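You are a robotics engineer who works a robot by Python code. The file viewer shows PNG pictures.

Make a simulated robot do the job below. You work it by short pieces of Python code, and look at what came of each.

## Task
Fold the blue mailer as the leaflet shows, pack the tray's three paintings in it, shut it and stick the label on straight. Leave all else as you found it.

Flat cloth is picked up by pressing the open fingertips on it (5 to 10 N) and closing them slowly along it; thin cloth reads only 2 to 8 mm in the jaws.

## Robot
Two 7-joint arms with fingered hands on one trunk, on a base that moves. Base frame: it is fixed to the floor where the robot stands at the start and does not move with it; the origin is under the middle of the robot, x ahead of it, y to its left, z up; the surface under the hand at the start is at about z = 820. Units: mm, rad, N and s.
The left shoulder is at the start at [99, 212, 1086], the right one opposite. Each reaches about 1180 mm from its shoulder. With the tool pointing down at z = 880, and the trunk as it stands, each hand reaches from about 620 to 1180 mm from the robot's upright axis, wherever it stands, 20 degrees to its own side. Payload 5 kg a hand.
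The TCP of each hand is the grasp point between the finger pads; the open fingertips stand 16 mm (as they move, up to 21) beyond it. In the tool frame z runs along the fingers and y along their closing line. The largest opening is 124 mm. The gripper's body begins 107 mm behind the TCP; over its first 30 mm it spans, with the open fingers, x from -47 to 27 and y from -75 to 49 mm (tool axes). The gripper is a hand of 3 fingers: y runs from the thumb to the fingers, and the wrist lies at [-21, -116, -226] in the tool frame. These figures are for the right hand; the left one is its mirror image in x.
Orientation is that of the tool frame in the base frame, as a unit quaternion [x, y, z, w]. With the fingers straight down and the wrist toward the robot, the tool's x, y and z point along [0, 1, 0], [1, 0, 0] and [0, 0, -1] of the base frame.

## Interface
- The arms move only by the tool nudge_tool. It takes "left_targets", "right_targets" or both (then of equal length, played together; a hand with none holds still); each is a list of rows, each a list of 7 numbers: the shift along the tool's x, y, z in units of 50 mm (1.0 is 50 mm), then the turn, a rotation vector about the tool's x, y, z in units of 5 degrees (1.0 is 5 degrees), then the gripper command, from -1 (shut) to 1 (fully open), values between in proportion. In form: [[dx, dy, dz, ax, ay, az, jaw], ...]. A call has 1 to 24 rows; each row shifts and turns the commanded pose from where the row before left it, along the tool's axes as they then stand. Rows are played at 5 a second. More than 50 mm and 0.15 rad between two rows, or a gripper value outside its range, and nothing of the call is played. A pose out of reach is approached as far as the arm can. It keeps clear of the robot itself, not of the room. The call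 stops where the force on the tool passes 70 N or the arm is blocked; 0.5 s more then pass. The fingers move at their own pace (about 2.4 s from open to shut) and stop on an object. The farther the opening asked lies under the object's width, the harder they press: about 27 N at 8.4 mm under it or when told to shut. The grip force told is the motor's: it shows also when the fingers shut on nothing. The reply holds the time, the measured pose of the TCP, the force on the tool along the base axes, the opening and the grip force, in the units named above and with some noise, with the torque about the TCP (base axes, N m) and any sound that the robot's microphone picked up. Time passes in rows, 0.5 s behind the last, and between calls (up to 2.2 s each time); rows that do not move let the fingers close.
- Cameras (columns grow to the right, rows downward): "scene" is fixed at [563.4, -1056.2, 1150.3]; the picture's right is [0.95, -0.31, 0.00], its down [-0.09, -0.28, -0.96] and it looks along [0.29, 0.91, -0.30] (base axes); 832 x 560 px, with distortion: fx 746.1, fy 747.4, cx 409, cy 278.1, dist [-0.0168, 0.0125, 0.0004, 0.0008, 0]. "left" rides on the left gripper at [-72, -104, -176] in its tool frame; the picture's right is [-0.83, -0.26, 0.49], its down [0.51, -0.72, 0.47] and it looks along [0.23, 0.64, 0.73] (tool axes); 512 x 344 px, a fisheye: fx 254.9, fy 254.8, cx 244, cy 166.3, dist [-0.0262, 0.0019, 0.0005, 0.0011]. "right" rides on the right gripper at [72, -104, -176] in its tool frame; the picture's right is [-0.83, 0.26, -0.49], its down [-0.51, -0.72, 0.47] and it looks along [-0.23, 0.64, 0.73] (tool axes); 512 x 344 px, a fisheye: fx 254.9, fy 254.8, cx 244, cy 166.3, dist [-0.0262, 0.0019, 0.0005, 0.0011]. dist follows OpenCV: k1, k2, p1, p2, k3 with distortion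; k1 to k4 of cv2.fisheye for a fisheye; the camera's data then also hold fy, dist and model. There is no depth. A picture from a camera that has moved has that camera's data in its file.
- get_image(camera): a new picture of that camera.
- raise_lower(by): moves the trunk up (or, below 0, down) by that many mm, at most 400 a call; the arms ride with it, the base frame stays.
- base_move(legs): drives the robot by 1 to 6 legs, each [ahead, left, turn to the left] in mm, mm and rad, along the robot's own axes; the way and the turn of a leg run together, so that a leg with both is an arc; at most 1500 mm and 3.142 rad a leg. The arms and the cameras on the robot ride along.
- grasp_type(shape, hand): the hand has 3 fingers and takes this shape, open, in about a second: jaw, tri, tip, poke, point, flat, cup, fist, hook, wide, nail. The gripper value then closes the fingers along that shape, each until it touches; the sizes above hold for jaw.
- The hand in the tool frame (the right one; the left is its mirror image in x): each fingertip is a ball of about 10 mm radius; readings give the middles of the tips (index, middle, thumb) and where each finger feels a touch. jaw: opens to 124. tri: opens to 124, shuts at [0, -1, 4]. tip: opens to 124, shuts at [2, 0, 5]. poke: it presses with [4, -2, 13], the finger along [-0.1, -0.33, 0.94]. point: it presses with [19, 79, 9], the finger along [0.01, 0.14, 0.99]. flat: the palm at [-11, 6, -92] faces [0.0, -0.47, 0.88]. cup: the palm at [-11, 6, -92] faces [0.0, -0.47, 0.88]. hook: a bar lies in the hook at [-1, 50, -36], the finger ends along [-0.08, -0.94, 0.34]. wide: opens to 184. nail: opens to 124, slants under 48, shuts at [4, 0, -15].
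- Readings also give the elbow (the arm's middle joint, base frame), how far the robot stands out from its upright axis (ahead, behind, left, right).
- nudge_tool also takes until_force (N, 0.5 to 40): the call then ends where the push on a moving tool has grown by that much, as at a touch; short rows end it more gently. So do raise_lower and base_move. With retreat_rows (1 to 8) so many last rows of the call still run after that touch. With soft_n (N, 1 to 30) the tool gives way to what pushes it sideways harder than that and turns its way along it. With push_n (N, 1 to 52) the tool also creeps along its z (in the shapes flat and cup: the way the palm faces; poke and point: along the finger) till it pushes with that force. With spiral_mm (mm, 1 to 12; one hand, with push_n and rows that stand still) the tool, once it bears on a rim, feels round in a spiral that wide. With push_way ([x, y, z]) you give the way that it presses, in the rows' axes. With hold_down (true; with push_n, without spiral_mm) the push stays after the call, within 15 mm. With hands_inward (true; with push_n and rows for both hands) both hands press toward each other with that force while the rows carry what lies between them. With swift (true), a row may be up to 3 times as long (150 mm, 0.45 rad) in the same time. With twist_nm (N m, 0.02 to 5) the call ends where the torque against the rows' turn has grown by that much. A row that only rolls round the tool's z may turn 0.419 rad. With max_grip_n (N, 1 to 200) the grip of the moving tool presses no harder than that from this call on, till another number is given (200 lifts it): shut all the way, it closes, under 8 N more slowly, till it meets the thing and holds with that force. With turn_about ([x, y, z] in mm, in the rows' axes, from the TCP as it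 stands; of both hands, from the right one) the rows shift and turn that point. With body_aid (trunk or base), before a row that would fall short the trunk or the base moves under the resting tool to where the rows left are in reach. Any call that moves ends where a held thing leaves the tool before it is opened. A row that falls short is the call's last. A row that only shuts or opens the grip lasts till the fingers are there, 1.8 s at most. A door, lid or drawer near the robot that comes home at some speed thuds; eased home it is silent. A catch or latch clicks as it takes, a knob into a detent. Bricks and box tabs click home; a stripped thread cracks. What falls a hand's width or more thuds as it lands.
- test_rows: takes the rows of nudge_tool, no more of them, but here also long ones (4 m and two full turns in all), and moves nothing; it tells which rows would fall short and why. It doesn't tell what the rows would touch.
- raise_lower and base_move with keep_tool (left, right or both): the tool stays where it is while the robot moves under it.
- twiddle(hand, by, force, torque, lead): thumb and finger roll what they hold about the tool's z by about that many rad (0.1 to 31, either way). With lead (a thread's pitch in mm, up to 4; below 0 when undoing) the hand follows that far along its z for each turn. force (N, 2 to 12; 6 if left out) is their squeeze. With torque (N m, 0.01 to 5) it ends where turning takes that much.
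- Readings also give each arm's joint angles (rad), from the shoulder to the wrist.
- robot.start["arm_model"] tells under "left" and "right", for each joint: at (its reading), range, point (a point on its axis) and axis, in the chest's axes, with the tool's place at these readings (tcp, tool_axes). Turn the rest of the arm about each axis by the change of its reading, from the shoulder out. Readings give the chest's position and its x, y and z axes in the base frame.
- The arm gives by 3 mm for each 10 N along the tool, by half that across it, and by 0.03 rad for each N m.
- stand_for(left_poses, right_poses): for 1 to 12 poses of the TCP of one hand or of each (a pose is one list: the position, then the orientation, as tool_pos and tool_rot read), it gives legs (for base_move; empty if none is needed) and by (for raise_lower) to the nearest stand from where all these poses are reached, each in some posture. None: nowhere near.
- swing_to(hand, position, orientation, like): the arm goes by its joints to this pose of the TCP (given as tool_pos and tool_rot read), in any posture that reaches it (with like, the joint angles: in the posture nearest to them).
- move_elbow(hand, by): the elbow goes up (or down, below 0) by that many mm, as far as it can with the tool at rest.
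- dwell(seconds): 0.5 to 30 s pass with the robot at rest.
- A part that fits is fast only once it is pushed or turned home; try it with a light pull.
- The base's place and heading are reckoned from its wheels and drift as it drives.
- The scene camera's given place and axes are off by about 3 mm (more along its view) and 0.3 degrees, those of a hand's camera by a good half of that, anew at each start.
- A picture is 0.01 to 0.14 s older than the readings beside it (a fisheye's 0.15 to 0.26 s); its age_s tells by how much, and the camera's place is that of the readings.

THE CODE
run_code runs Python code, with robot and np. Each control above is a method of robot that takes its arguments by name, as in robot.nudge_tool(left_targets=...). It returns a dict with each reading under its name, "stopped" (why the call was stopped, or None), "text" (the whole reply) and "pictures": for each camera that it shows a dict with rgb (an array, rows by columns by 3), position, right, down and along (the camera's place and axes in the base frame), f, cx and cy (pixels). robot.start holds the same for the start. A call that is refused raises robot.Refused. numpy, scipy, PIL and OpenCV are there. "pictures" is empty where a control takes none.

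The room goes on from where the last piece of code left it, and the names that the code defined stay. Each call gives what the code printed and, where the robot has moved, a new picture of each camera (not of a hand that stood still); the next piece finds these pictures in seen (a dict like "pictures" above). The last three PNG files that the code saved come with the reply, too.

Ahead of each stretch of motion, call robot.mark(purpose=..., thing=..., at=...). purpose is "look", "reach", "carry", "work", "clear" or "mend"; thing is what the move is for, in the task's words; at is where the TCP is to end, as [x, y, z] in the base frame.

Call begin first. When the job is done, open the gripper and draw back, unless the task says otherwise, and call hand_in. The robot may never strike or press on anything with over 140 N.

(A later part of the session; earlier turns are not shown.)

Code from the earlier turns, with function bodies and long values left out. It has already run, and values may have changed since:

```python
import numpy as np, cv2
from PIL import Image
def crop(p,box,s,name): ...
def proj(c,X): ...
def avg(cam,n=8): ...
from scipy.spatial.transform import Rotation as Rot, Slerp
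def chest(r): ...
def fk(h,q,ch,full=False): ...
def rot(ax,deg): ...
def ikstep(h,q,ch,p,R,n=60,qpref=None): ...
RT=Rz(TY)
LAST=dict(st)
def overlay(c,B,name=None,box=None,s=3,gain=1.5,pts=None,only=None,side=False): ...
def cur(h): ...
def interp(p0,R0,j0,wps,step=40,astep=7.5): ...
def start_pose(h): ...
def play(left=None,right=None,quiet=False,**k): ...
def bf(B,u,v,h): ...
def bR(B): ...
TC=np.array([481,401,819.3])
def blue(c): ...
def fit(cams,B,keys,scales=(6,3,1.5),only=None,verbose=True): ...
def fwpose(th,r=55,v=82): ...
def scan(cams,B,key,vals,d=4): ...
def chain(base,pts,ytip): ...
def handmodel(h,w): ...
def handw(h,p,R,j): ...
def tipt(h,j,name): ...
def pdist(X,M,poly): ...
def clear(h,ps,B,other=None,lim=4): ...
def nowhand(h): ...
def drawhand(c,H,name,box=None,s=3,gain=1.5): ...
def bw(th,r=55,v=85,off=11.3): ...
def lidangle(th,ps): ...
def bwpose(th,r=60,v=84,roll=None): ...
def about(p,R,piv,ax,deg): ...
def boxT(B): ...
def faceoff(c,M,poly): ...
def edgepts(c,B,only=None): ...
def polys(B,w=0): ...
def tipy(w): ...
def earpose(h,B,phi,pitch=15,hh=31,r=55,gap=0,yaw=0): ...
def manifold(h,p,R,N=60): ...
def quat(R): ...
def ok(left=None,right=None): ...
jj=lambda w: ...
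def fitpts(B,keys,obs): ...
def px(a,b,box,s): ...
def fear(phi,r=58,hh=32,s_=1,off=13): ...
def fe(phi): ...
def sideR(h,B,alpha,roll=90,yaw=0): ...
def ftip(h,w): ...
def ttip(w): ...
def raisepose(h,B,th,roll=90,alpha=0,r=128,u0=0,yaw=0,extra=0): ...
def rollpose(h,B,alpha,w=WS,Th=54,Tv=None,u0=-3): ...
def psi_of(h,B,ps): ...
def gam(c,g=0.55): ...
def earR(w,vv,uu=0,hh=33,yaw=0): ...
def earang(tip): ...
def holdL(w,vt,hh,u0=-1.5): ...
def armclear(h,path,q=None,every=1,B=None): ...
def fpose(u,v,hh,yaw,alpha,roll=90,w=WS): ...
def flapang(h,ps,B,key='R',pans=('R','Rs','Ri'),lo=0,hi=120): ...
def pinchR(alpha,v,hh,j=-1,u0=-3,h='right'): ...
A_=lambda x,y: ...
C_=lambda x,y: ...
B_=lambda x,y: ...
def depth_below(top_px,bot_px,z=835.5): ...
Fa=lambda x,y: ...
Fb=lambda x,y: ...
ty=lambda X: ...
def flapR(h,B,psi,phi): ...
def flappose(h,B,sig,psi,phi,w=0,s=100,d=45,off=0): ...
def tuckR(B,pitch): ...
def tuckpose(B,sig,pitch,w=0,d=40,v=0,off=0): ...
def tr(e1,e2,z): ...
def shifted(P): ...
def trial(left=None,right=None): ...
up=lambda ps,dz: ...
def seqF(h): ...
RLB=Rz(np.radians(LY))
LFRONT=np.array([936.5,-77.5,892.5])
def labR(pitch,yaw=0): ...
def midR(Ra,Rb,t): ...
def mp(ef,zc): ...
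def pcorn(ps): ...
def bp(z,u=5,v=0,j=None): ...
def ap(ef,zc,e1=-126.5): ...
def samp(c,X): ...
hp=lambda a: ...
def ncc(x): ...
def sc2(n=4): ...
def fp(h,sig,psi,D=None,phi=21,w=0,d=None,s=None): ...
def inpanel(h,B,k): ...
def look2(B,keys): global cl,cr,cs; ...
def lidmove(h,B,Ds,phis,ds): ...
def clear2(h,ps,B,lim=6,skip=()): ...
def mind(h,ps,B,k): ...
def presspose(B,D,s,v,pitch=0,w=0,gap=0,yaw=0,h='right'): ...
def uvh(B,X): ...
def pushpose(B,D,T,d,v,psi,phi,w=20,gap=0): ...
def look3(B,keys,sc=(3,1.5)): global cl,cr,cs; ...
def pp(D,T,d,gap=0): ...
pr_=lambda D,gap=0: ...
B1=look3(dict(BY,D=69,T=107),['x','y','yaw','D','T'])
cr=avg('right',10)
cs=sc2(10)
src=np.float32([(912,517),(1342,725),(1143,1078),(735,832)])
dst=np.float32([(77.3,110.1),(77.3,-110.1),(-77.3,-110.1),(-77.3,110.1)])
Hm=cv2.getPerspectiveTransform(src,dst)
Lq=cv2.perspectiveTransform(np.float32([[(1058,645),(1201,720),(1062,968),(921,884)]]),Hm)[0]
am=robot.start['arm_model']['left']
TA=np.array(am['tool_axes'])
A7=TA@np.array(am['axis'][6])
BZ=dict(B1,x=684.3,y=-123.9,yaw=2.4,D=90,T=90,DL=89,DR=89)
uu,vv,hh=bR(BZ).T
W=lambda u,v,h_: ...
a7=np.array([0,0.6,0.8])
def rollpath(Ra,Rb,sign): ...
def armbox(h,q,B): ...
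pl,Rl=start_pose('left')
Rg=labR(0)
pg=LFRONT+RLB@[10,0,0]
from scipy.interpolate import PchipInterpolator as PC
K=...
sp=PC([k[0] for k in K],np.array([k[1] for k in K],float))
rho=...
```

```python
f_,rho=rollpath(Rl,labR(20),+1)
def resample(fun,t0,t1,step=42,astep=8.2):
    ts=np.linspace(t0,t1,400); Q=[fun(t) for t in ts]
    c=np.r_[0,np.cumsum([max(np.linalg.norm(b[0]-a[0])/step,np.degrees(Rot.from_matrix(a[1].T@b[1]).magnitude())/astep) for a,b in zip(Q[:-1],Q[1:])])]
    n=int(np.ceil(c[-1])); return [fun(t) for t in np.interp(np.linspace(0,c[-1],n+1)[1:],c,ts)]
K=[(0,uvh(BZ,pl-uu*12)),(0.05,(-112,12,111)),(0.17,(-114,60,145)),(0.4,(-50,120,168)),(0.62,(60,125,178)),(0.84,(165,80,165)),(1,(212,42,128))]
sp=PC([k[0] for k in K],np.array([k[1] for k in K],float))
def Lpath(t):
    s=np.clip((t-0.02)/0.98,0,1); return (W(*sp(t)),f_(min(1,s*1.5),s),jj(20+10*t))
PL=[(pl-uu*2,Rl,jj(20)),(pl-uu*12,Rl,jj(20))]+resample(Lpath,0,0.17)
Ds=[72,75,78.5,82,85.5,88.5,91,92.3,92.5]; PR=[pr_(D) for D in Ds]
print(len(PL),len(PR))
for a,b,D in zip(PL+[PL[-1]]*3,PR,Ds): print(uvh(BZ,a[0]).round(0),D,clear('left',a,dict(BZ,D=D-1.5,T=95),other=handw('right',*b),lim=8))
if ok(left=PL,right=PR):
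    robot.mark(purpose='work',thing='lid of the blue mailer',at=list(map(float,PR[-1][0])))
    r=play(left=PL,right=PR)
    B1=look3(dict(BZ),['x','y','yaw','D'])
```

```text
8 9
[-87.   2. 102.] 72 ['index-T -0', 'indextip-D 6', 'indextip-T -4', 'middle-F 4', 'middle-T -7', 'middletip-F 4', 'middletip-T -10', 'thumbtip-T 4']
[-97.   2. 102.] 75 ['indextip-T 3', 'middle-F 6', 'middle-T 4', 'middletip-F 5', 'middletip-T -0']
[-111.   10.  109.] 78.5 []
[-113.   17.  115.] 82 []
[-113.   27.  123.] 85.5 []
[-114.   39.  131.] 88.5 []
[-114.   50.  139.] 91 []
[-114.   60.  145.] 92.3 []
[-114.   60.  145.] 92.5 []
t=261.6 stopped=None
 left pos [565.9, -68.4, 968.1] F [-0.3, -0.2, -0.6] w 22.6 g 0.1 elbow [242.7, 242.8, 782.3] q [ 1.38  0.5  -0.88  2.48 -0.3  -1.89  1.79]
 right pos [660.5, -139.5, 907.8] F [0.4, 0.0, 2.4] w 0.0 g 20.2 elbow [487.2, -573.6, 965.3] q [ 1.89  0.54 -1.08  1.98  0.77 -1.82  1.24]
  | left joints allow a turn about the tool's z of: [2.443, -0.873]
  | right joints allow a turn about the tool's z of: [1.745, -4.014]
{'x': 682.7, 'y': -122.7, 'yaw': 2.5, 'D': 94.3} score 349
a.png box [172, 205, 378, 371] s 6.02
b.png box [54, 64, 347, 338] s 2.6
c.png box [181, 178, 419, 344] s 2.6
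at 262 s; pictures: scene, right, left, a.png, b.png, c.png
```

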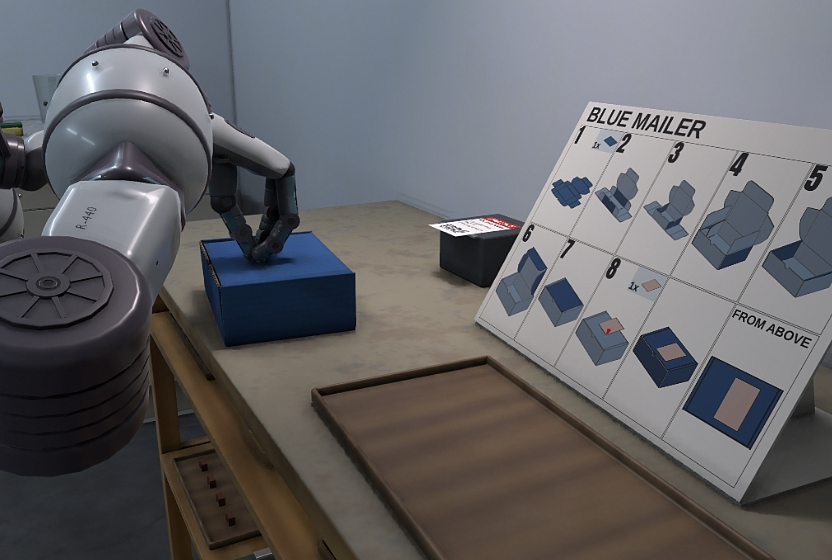

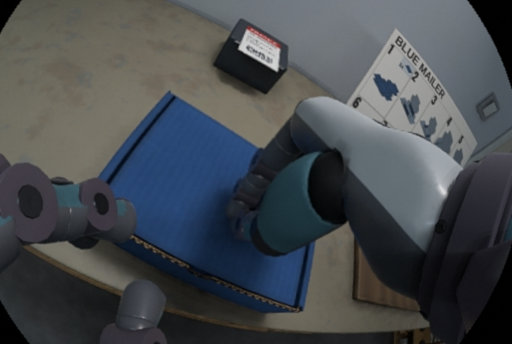

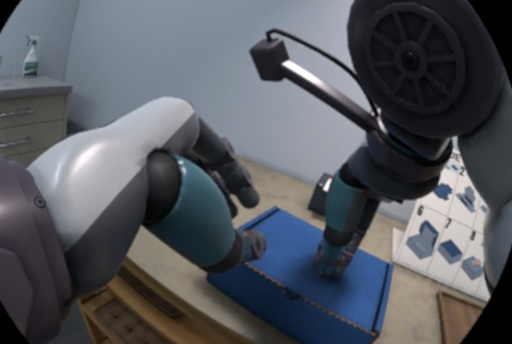

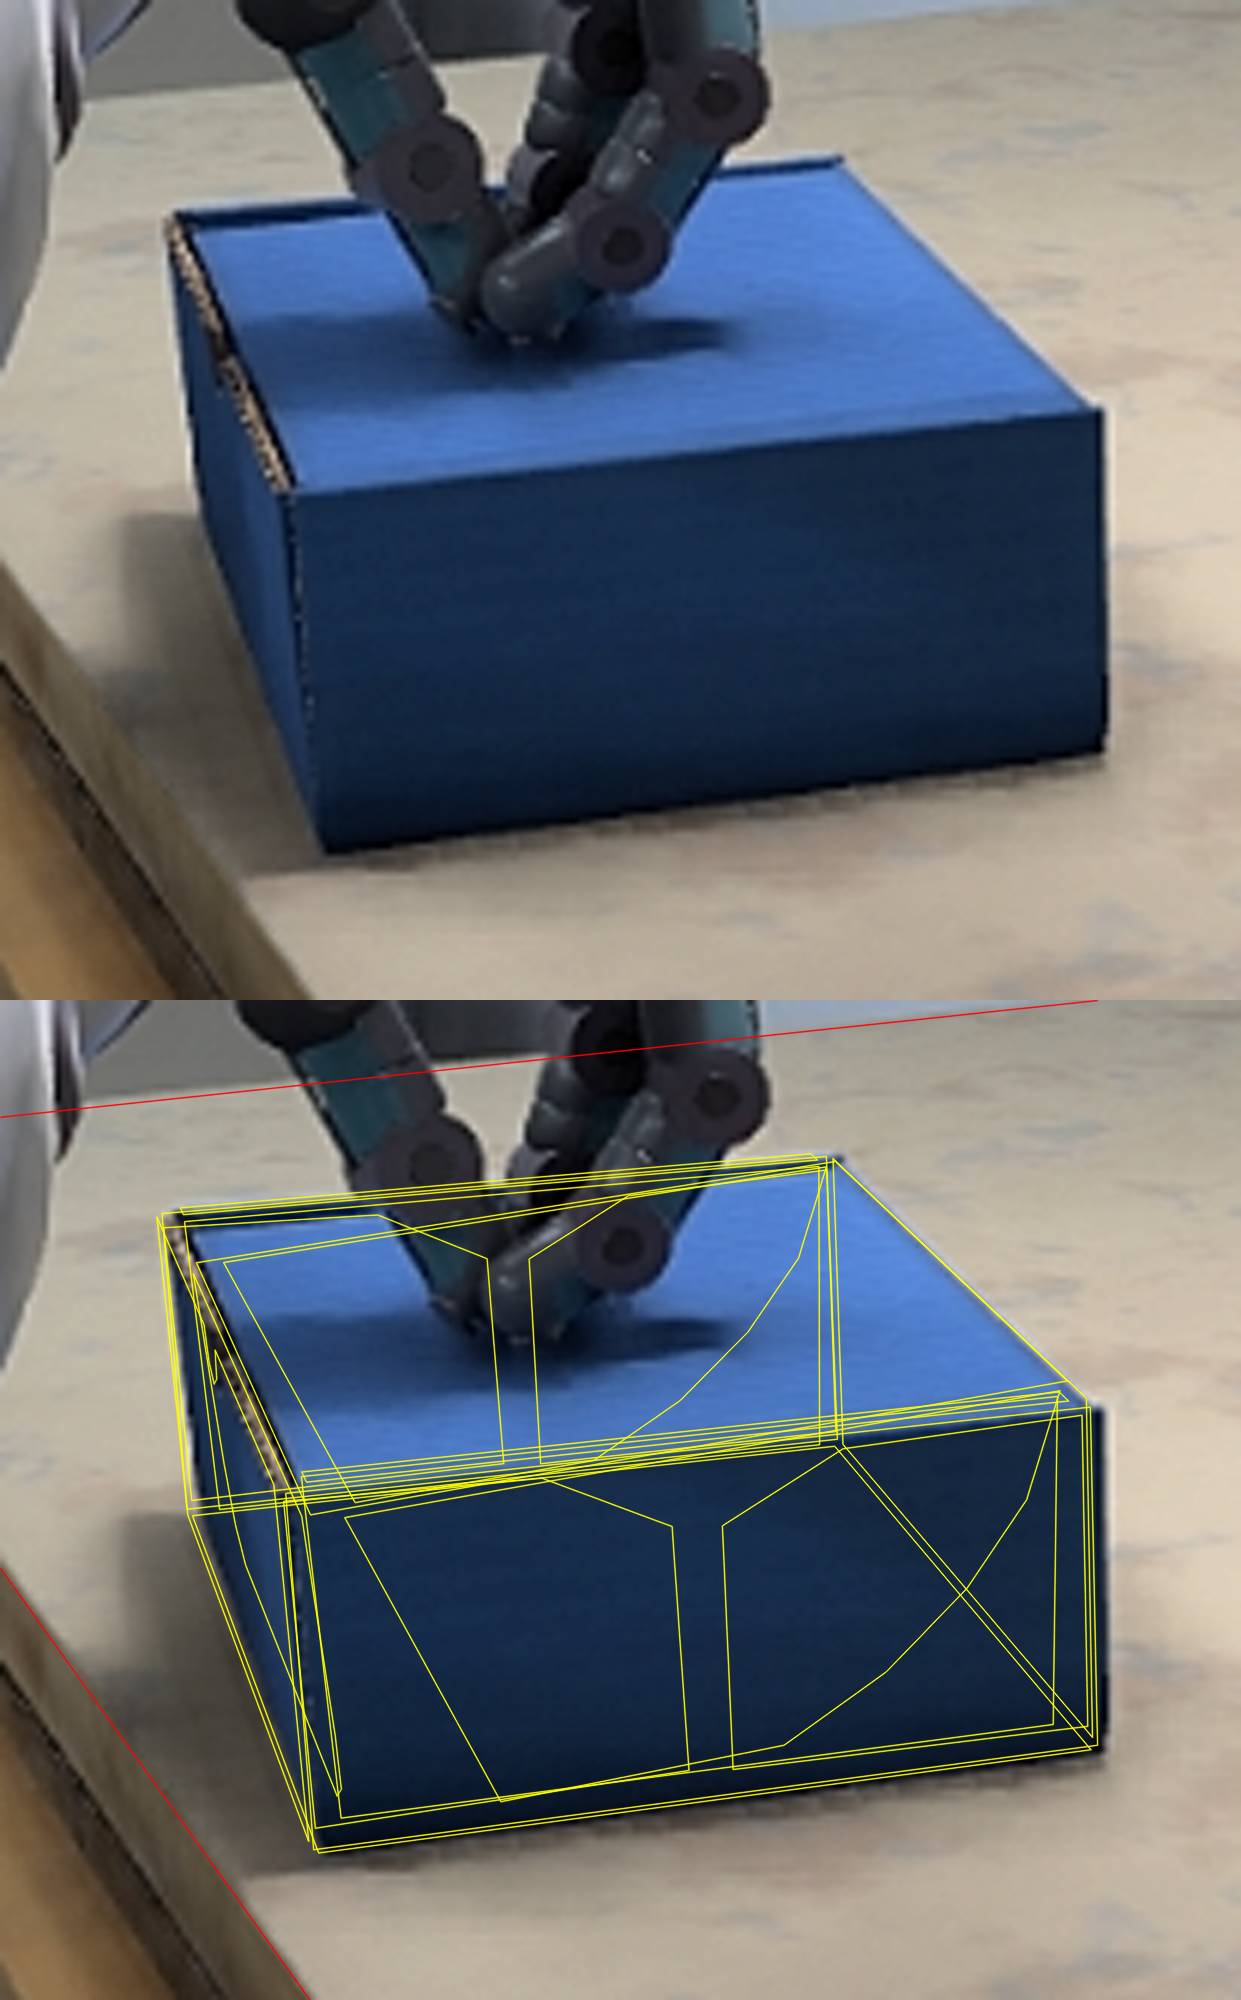

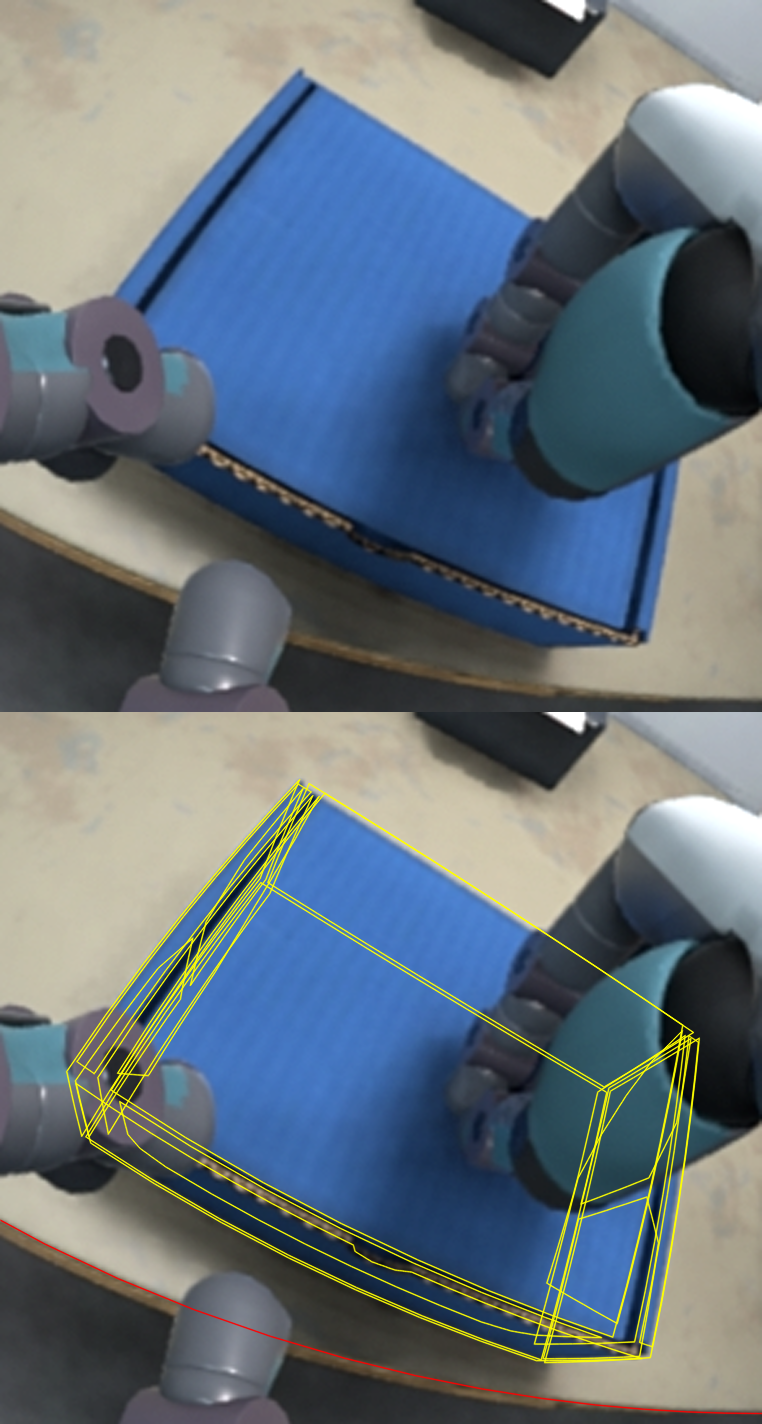

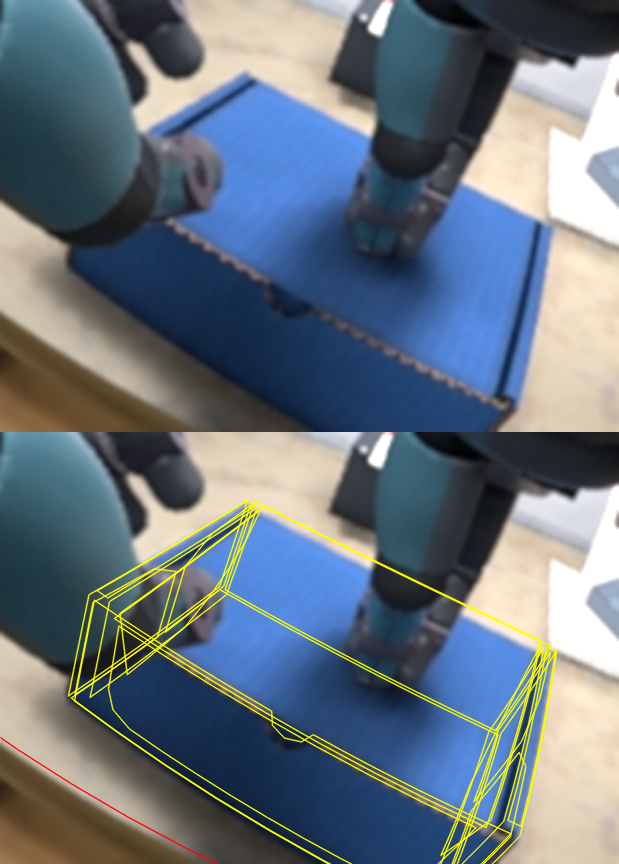

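```python
BZ=dict(BZ,x=684.0,y=-123.3,yaw=2.5,D=90.8); uu,vv,hh=bR(BZ).T
pr0,Rr0=start_pose('right'); pinR=lambda yaw,pitch=0:rot([0,0,1],yaw)@tuckR(BZ,pitch)
PR=interp(pr0,Rr0,-1,[(pr0+hh*16,Rr0,-1),(W(-20,-50,135),pinR(12),-1),(W(0,-130,165),pinR(40),-1),(W(15,-185,170),pinR(65),-1)],astep=8.2)
PL=resample(Lpath,0.17,1); PL.append(PL[-1]); print(len(PL),len(PR))
ql=np.array(LAST['left_joint angles']); qr=np.array(LAST['right_joint angles'])
def armarm(ql,qr):
    t=np.linspace(0,1,21); rr=np.interp(t,[0,0.7,0.85,1],[75,72,55,50]); S=[]
    for h,q in (('left',ql),('right',qr)):
        pts=fk(h,q,chest(LAST),True)[2]; S.append(pts[3]+(pts[5]-pts[3])*t[:,None])
    return round((np.linalg.norm(S[0][:,None]-S[1][None],axis=2)-rr[:,None]-rr[None]).min())
for i,a in enumerate(PL):
    b=PR[min(i,len(PR)-1)]; ql,e1=ikstep('left',ql,chest(LAST),a[0],a[1],15); qr,e2=ikstep('right',qr,chest(LAST),b[0],b[1],15)
    if i<10 or i%3==0: print(i,uvh(BZ,a[0]).round(0),ql.round(2),qr.round(2),armarm(ql,qr),round(e1+e2,3),clear('left',a,BZ,other=handw('right',*b),lim=25))
print(ok(left=PL,right=PR))
```

```text
31 11
0 [-113.   69.  149.] [ 1.42  0.52 -0.86  2.47 -0.2  -1.9   1.68] [ 1.91  0.54 -1.07  1.97  0.79 -1.83  1.23] 145 0.001 []
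1 [-108.   78.  153.] [ 1.47  0.54 -0.84  2.46 -0.09 -1.92  1.56] [ 1.91  0.58 -1.02  1.98  0.84 -1.79  1.12] 155 0.0 []
2 [-102.   87.  156.] [ 1.52  0.56 -0.83  2.43  0.01 -1.93  1.45] [ 1.9   0.62 -0.98  1.99  0.9  -1.74  1.  ] 167 0.0 []
3 [-94.  96. 159.] [ 1.57  0.58 -0.82  2.4   0.11 -1.92  1.34] [ 1.89  0.67 -0.94  1.98  0.97 -1.67  0.86] 187 0.0 []
4 [-85. 104. 161.] [ 1.62  0.59 -0.82  2.36  0.2  -1.91  1.23] [ 1.89  0.72 -0.91  1.97  1.05 -1.6   0.7 ] 210 0.0 []
5 [-75. 111. 163.] [ 1.66  0.6  -0.83  2.31  0.28 -1.9   1.11] [ 1.88  0.76 -0.88  1.94  1.14 -1.54  0.54] 234 0.0 []
6 [-65. 116. 165.] [ 1.7   0.6  -0.84  2.26  0.35 -1.89  0.99] [ 1.88  0.79 -0.85  1.9   1.24 -1.5   0.38] 259 0.0 []
7 [-55. 119. 167.] [ 1.74  0.6  -0.85  2.21  0.41 -1.87  0.86] [ 1.87  0.81 -0.83  1.87  1.31 -1.48  0.23] 274 0.0 []
8 [-45. 121. 169.] [ 1.79  0.59 -0.87  2.16  0.47 -1.86  0.74] [ 1.86  0.82 -0.81  1.83  1.39 -1.47  0.08] 288 0.0 []
9 [-33. 122. 171.] [ 1.82  0.58 -0.89  2.1   0.53 -1.84  0.61] [ 1.86  0.83 -0.8   1.78  1.47 -1.47 -0.07] 300 0.0 []
12 [  9. 124. 175.] [ 1.93  0.54 -0.96  1.92  0.68 -1.78  0.21] [ 1.86  0.84 -0.78  1.73  1.55 -1.49 -0.21] 292 0.0 []
15 [ 52. 125. 178.] [ 2.02  0.49 -1.03  1.73  0.82 -1.72 -0.21] [ 1.86  0.84 -0.78  1.73  1.55 -1.49 -0.21] 272 0.0 []
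18 [ 94. 118. 177.] [ 2.08  0.43 -1.11  1.56  0.94 -1.67 -0.65] [ 1.86  0.84 -0.78  1.73  1.55 -1.49 -0.21] 258 0.0 []
21 [137.  97. 171.] [ 2.13  0.38 -1.2   1.46  0.96 -1.59 -1.05] [ 1.86  0.84 -0.78  1.73  1.55 -1.49 -0.21] 231 0.0 []
24 [171.  76. 163.] [ 2.16  0.34 -1.28  1.4   0.99 -1.52 -1.44] [ 1.86  0.84 -0.78  1.73  1.55 -1.49 -0.21] 215 0.001 []
27 [198.  56. 145.] [ 2.17  0.32 -1.36  1.36  1.01 -1.45 -1.84] [ 1.86  0.84 -0.78  1.73  1.55 -1.49 -0.21] 210 0.0 []
30 [212.  42. 128.] [ 2.18  0.31 -1.42  1.34  1.02 -1.41 -2.1 ] [ 1.86  0.84 -0.78  1.73  1.55 -1.49 -0.21] 212 0.0 []
True
at 262 s; pictures: scene
```

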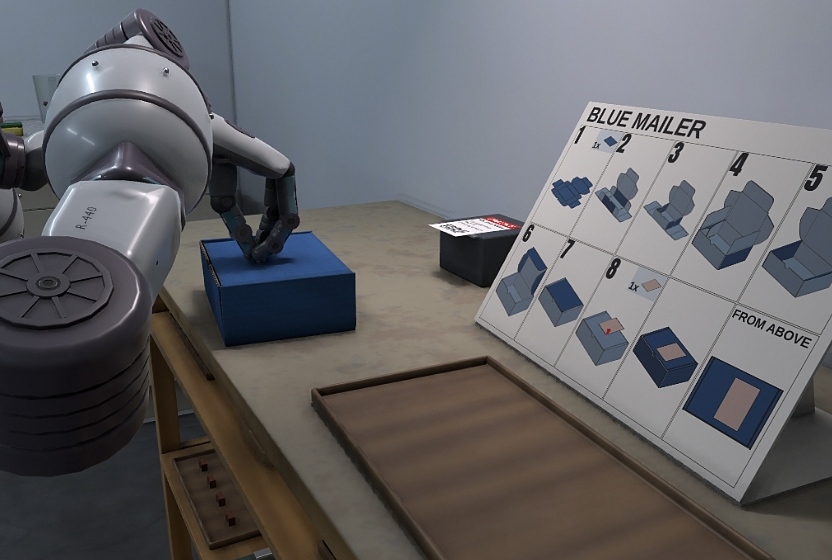

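```python
robot.mark(purpose='reach',thing='label',at=list(map(float,PL[-1][0])))
r=play(left=PL[:11],right=PR)
cs=sc2(4); cr=avg('right',4)
B1=fit([cs,cr],BZ,['x','y','yaw'],scales=(3,1.5))
crop(np.clip(cs['rgb']*1.4,0,255).astype(np.uint8),(180,200,380,360),7,'a.png'); overlay(cr,B1,'b.png',s=None,side=True)
```

```text
t=264.9 stopped=None
 left pos [657.8, -2.5, 996.3] F [1.0, 0.3, 1.3] w 25.9 g 0.0 elbow [322.7, 294.5, 981.9] q [ 1.9   0.59 -0.97  2.05  0.61 -1.8   0.52]
 right pos [705.5, -306.9, 988.1] F [0.8, 0.5, -0.1] w 0.0 g 20.4 elbow [424.5, -714.6, 999.1] q [ 1.86  0.85 -0.81  1.74  1.56 -1.46 -0.21]
  | left joints allow a turn about the tool's z of: [3.665, -2.094]
  | right joints allow a turn about the tool's z of: [3.491, -2.618]
{'x': 680.4, 'y': -123.5, 'yaw': 2.6} score 326
b.png box [96, 34, 266, 233] s 5.03
at 265 s; pictures: scene, right, left, a.png, b.png
```

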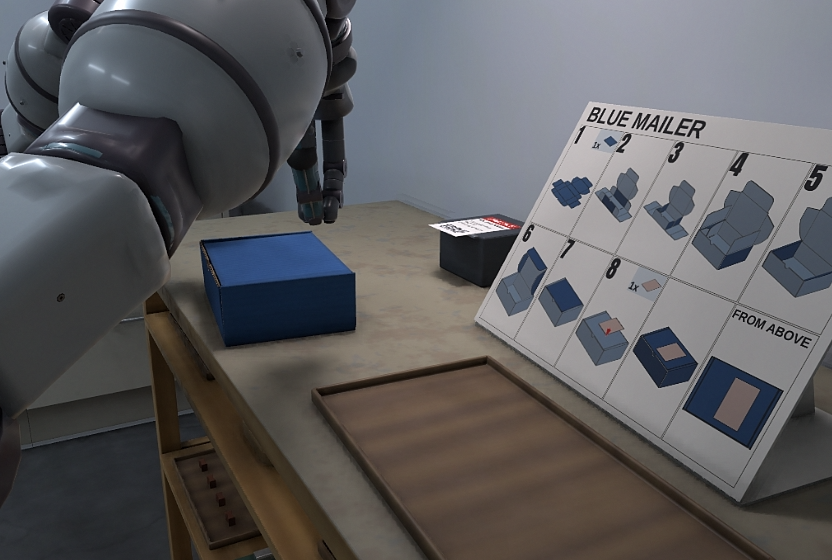

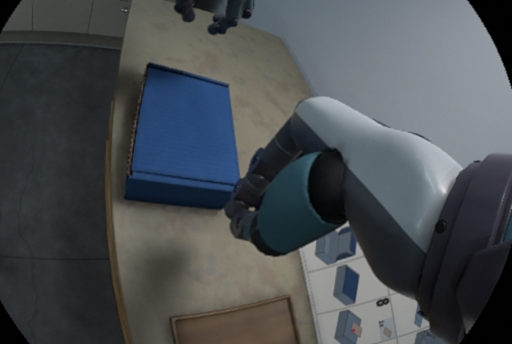

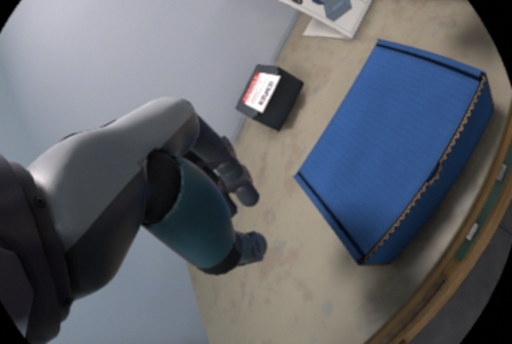

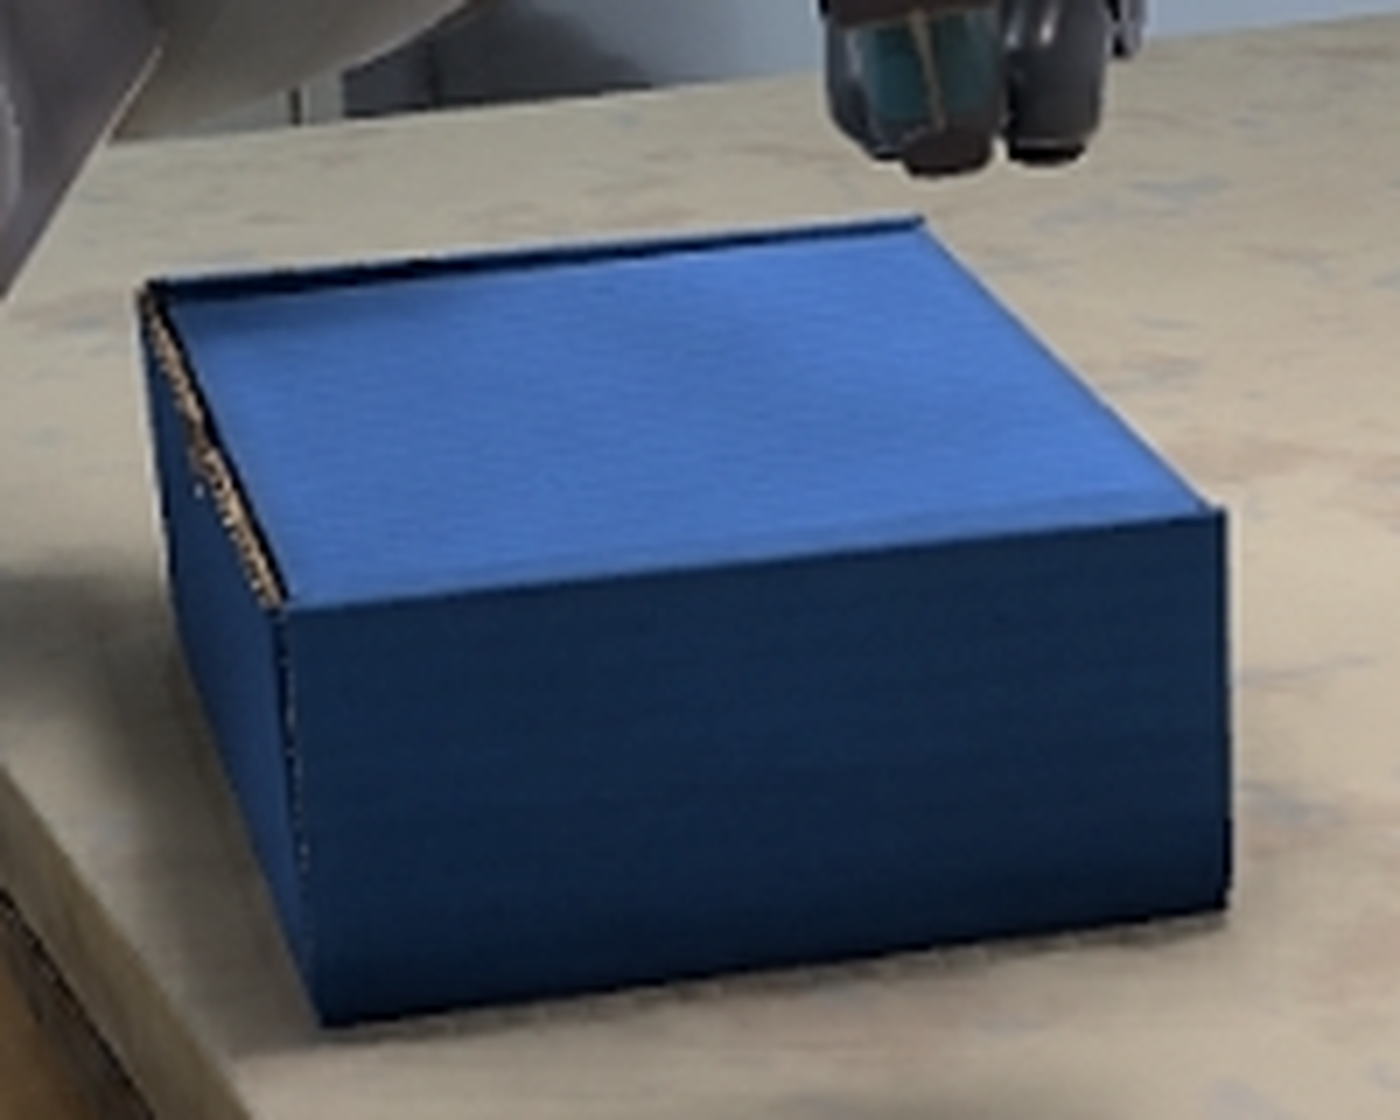

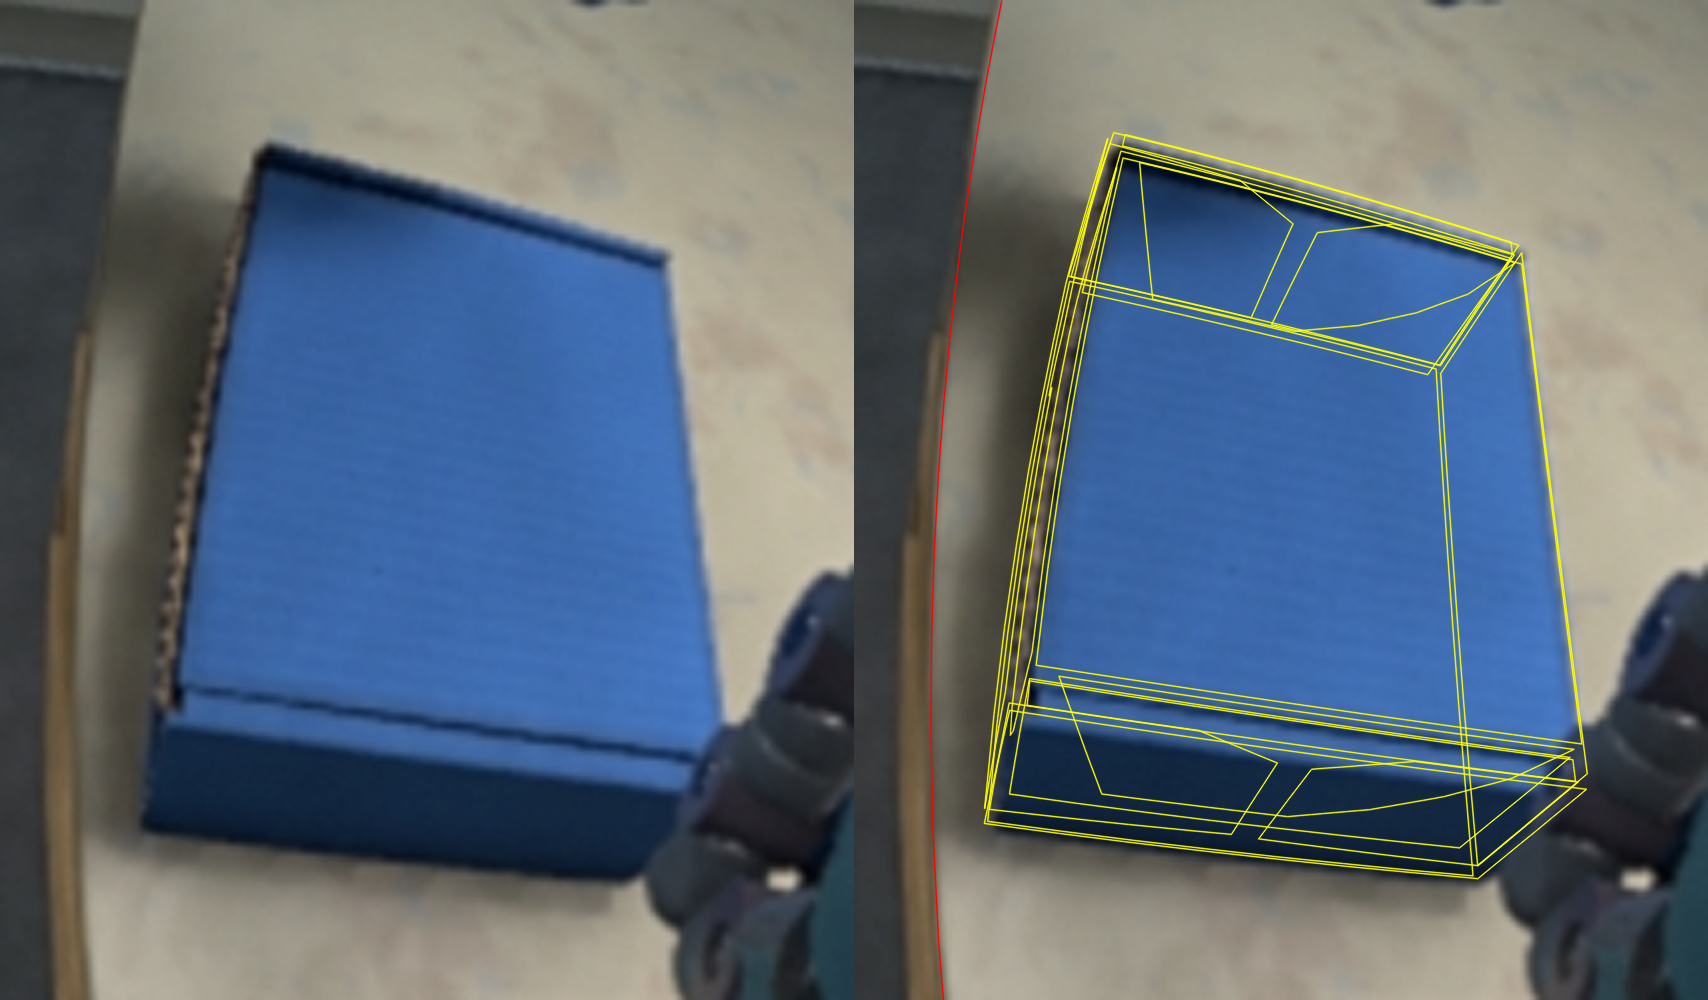

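```python
r=play(left=PL[11:])
cs=sc2(6); cl=avg('left',6); cr=avg('right',6)
crop(np.clip(cl['rgb']*1.0,0,255).astype(np.uint8),(0,0,512,344),3,'a.png')
crop(np.clip(cs['rgb']*1.3,0,255).astype(np.uint8),(300,130,560,310),6,'b.png')
```

```text
t=269.2 stopped=None
 left pos [892.7, -71.9, 949.5] F [0.6, 0.7, -0.2] w 31.1 g 0.0 elbow [411.5, 181.6, 1088.1] q [ 2.2   0.32 -1.46  1.35  1.05 -1.39 -2.09]
 right pos [705.9, -307.0, 988.0] F [-0.8, 1.0, -0.2] w 0.0 g 19.8 elbow [423.6, -714.1, 999.2] q [ 1.87  0.85 -0.81  1.74  1.56 -1.46 -0.21]
  | left joints allow a turn about the tool's z of: [1.047, -3.142]
at 269 s; pictures: scene, left, a.png, b.png
```

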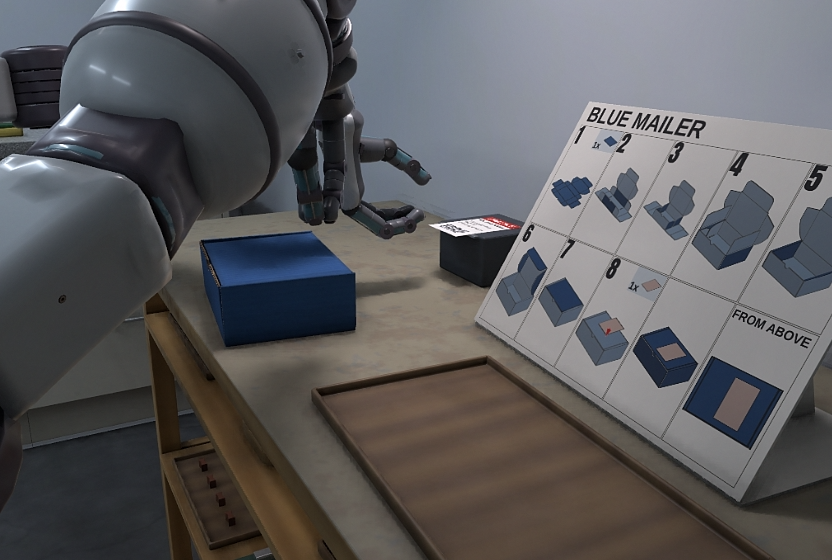

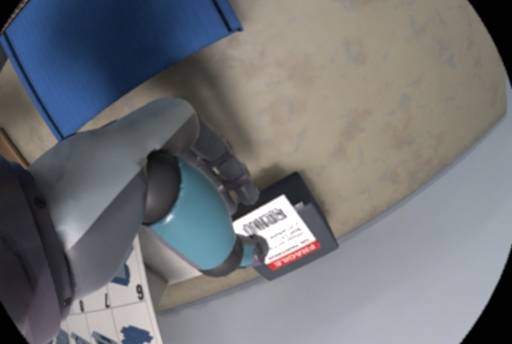

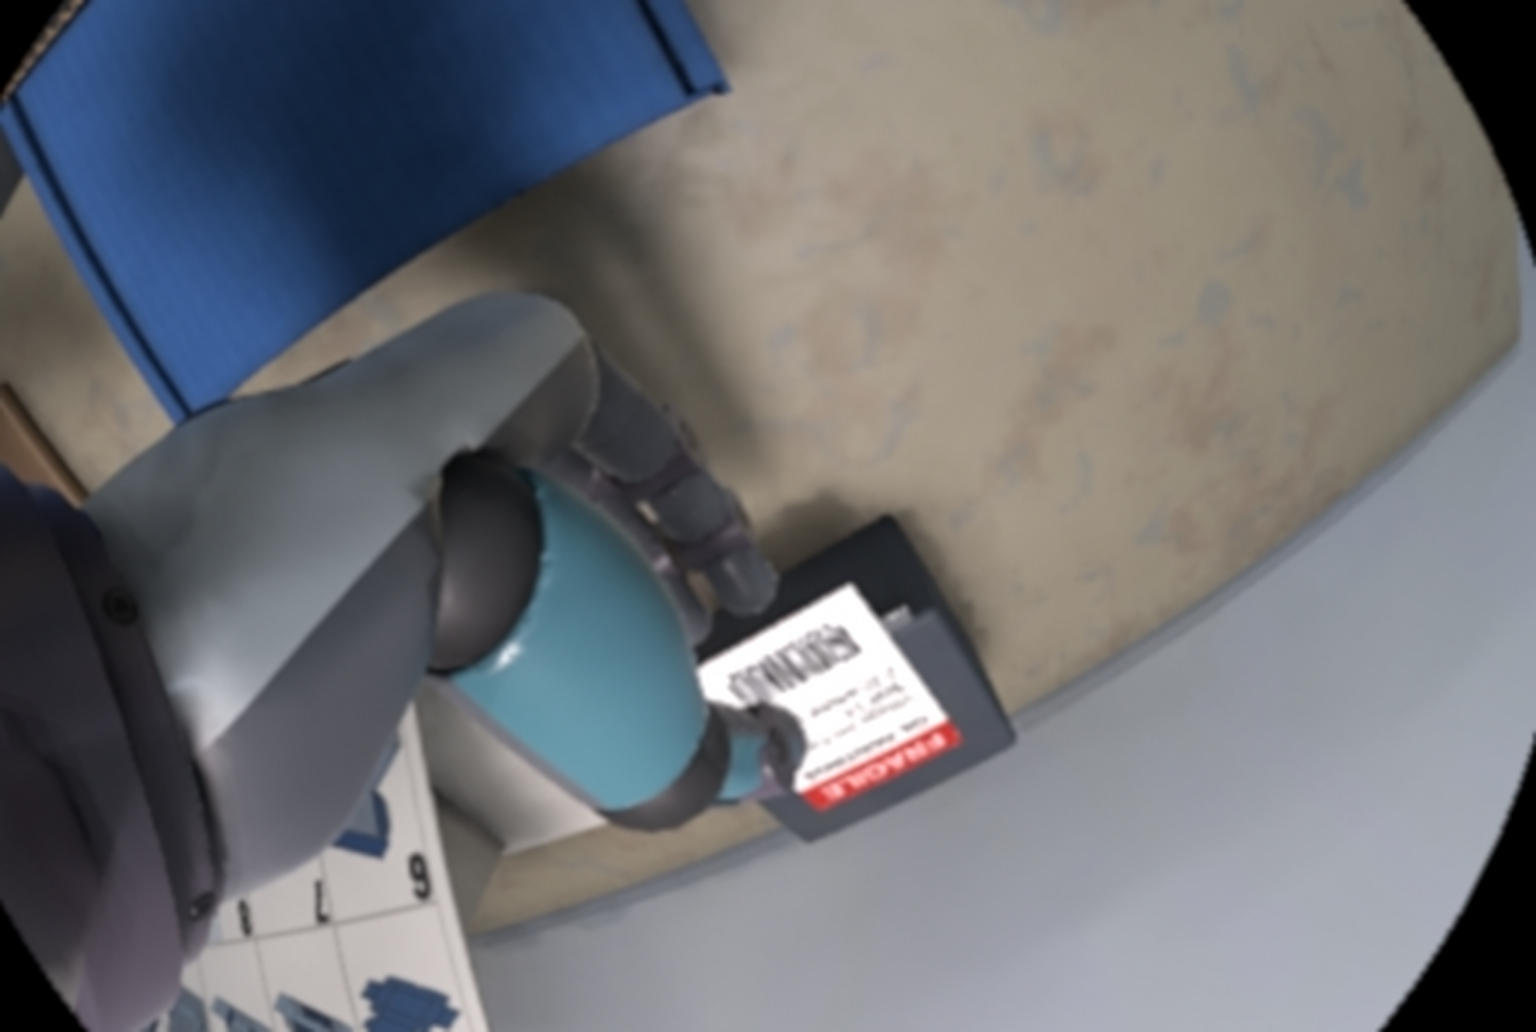

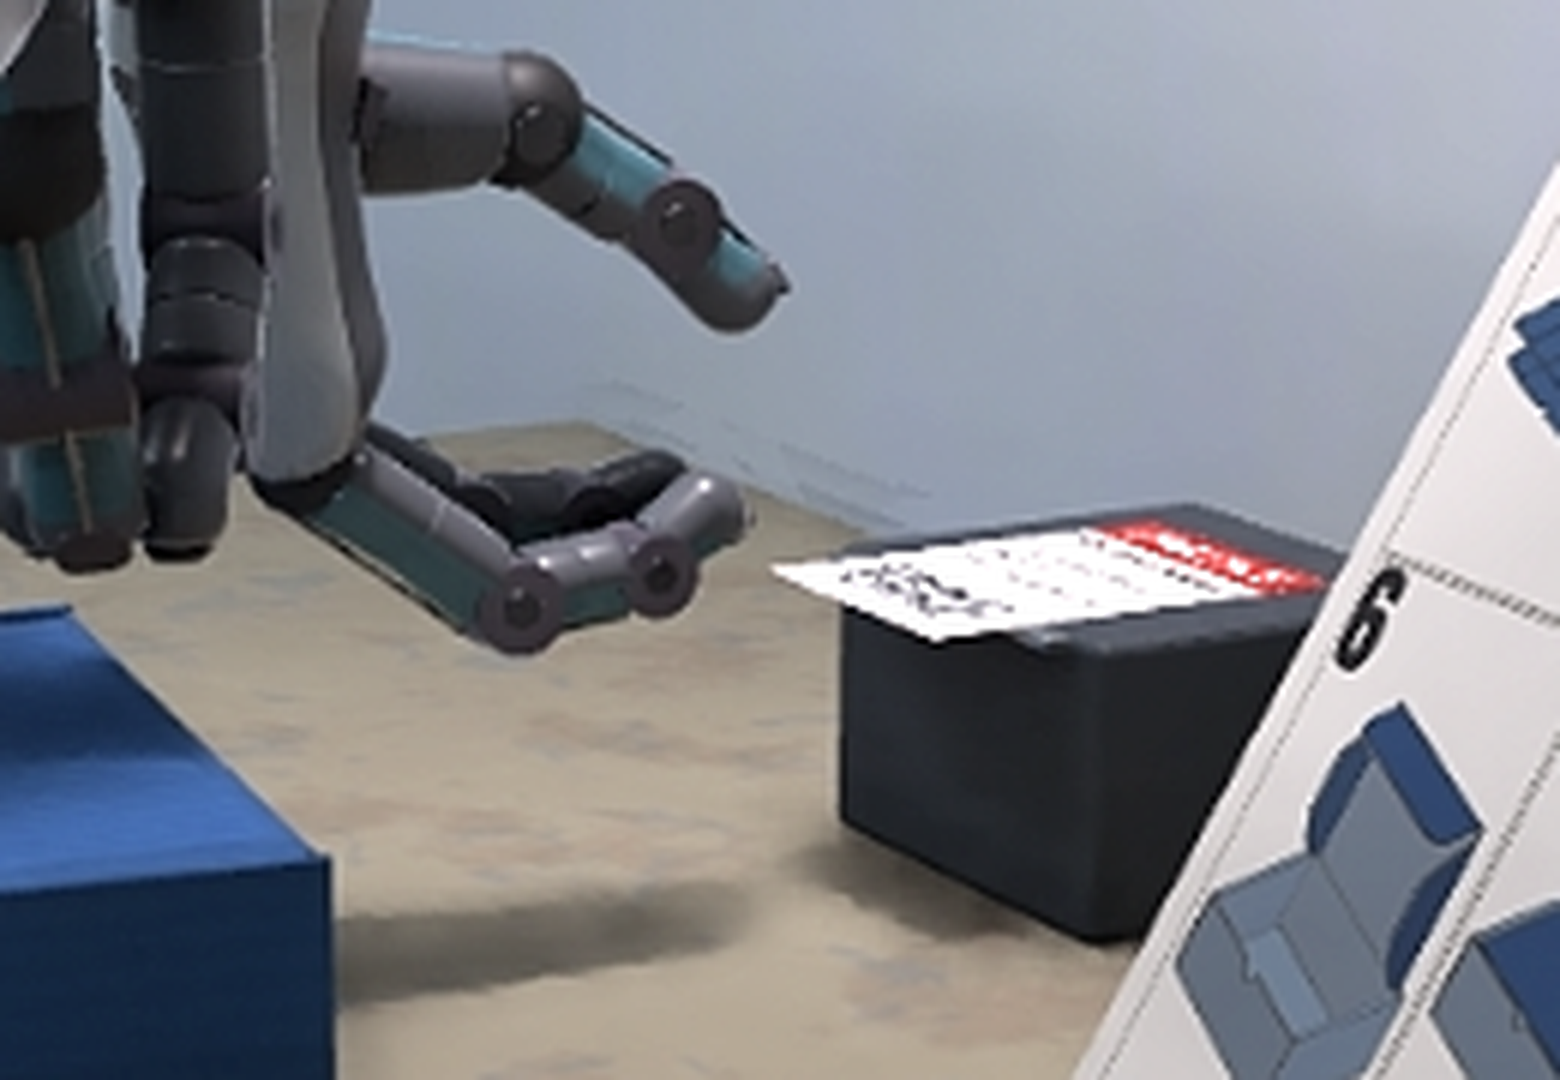

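```python
crop(cl['rgb'],(220,160,350,290),9,'a.png')
def drawhand(c,H,box,s,name,gain=1.3,pts=None):
    im=np.clip(c['rgb'][box[1]:box[3],box[0]:box[2]].astype(float)*gain,0,255).astype(np.uint8); im=cv2.resize(im,None,fx=s,fy=s,interpolation=cv2.INTER_CUBIC)
    for k,S_ in H.items():
        if k in('wrist','cam'): continue
        uv=(proj(c,S_[:,:3])-box[:2]+0.5)*s-0.5; d=(S_[:,:3]-c['position'])@np.array(c['along'])
        for q,r_,d_ in zip(uv,S_[:,3],d): cv2.circle(im,(int(q[0]),int(q[1])),max(1,int(r_*c['f']/d_*s)),(255,255,0),1,cv2.LINE_AA)
    if pts is not None:
        for q in (proj(c,np.array(pts))-box[:2]+0.5)*s-0.5: cv2.drawMarker(im,(int(q[0]),int(q[1])),(255,0,255),cv2.MARKER_CROSS,15,1)
    Image.fromarray(im).save(name)
drawhand(cs,handw('left',*cur('left'),jj(31)),(320,130,540,260),7,'b.png',pts=[(929,-40,892.5),(945,-115,892.5),(1042,-19,894),(1057,-94,894)])
print(np.array(LAST['left_fingertips']))
```

```text
[[ -9.5  25.1   4.8]
 [ 15.8  24.7   5.1]
 [ -0.2 -25.7   2.4]]
at 269 s; pictures: a.png, b.png
```

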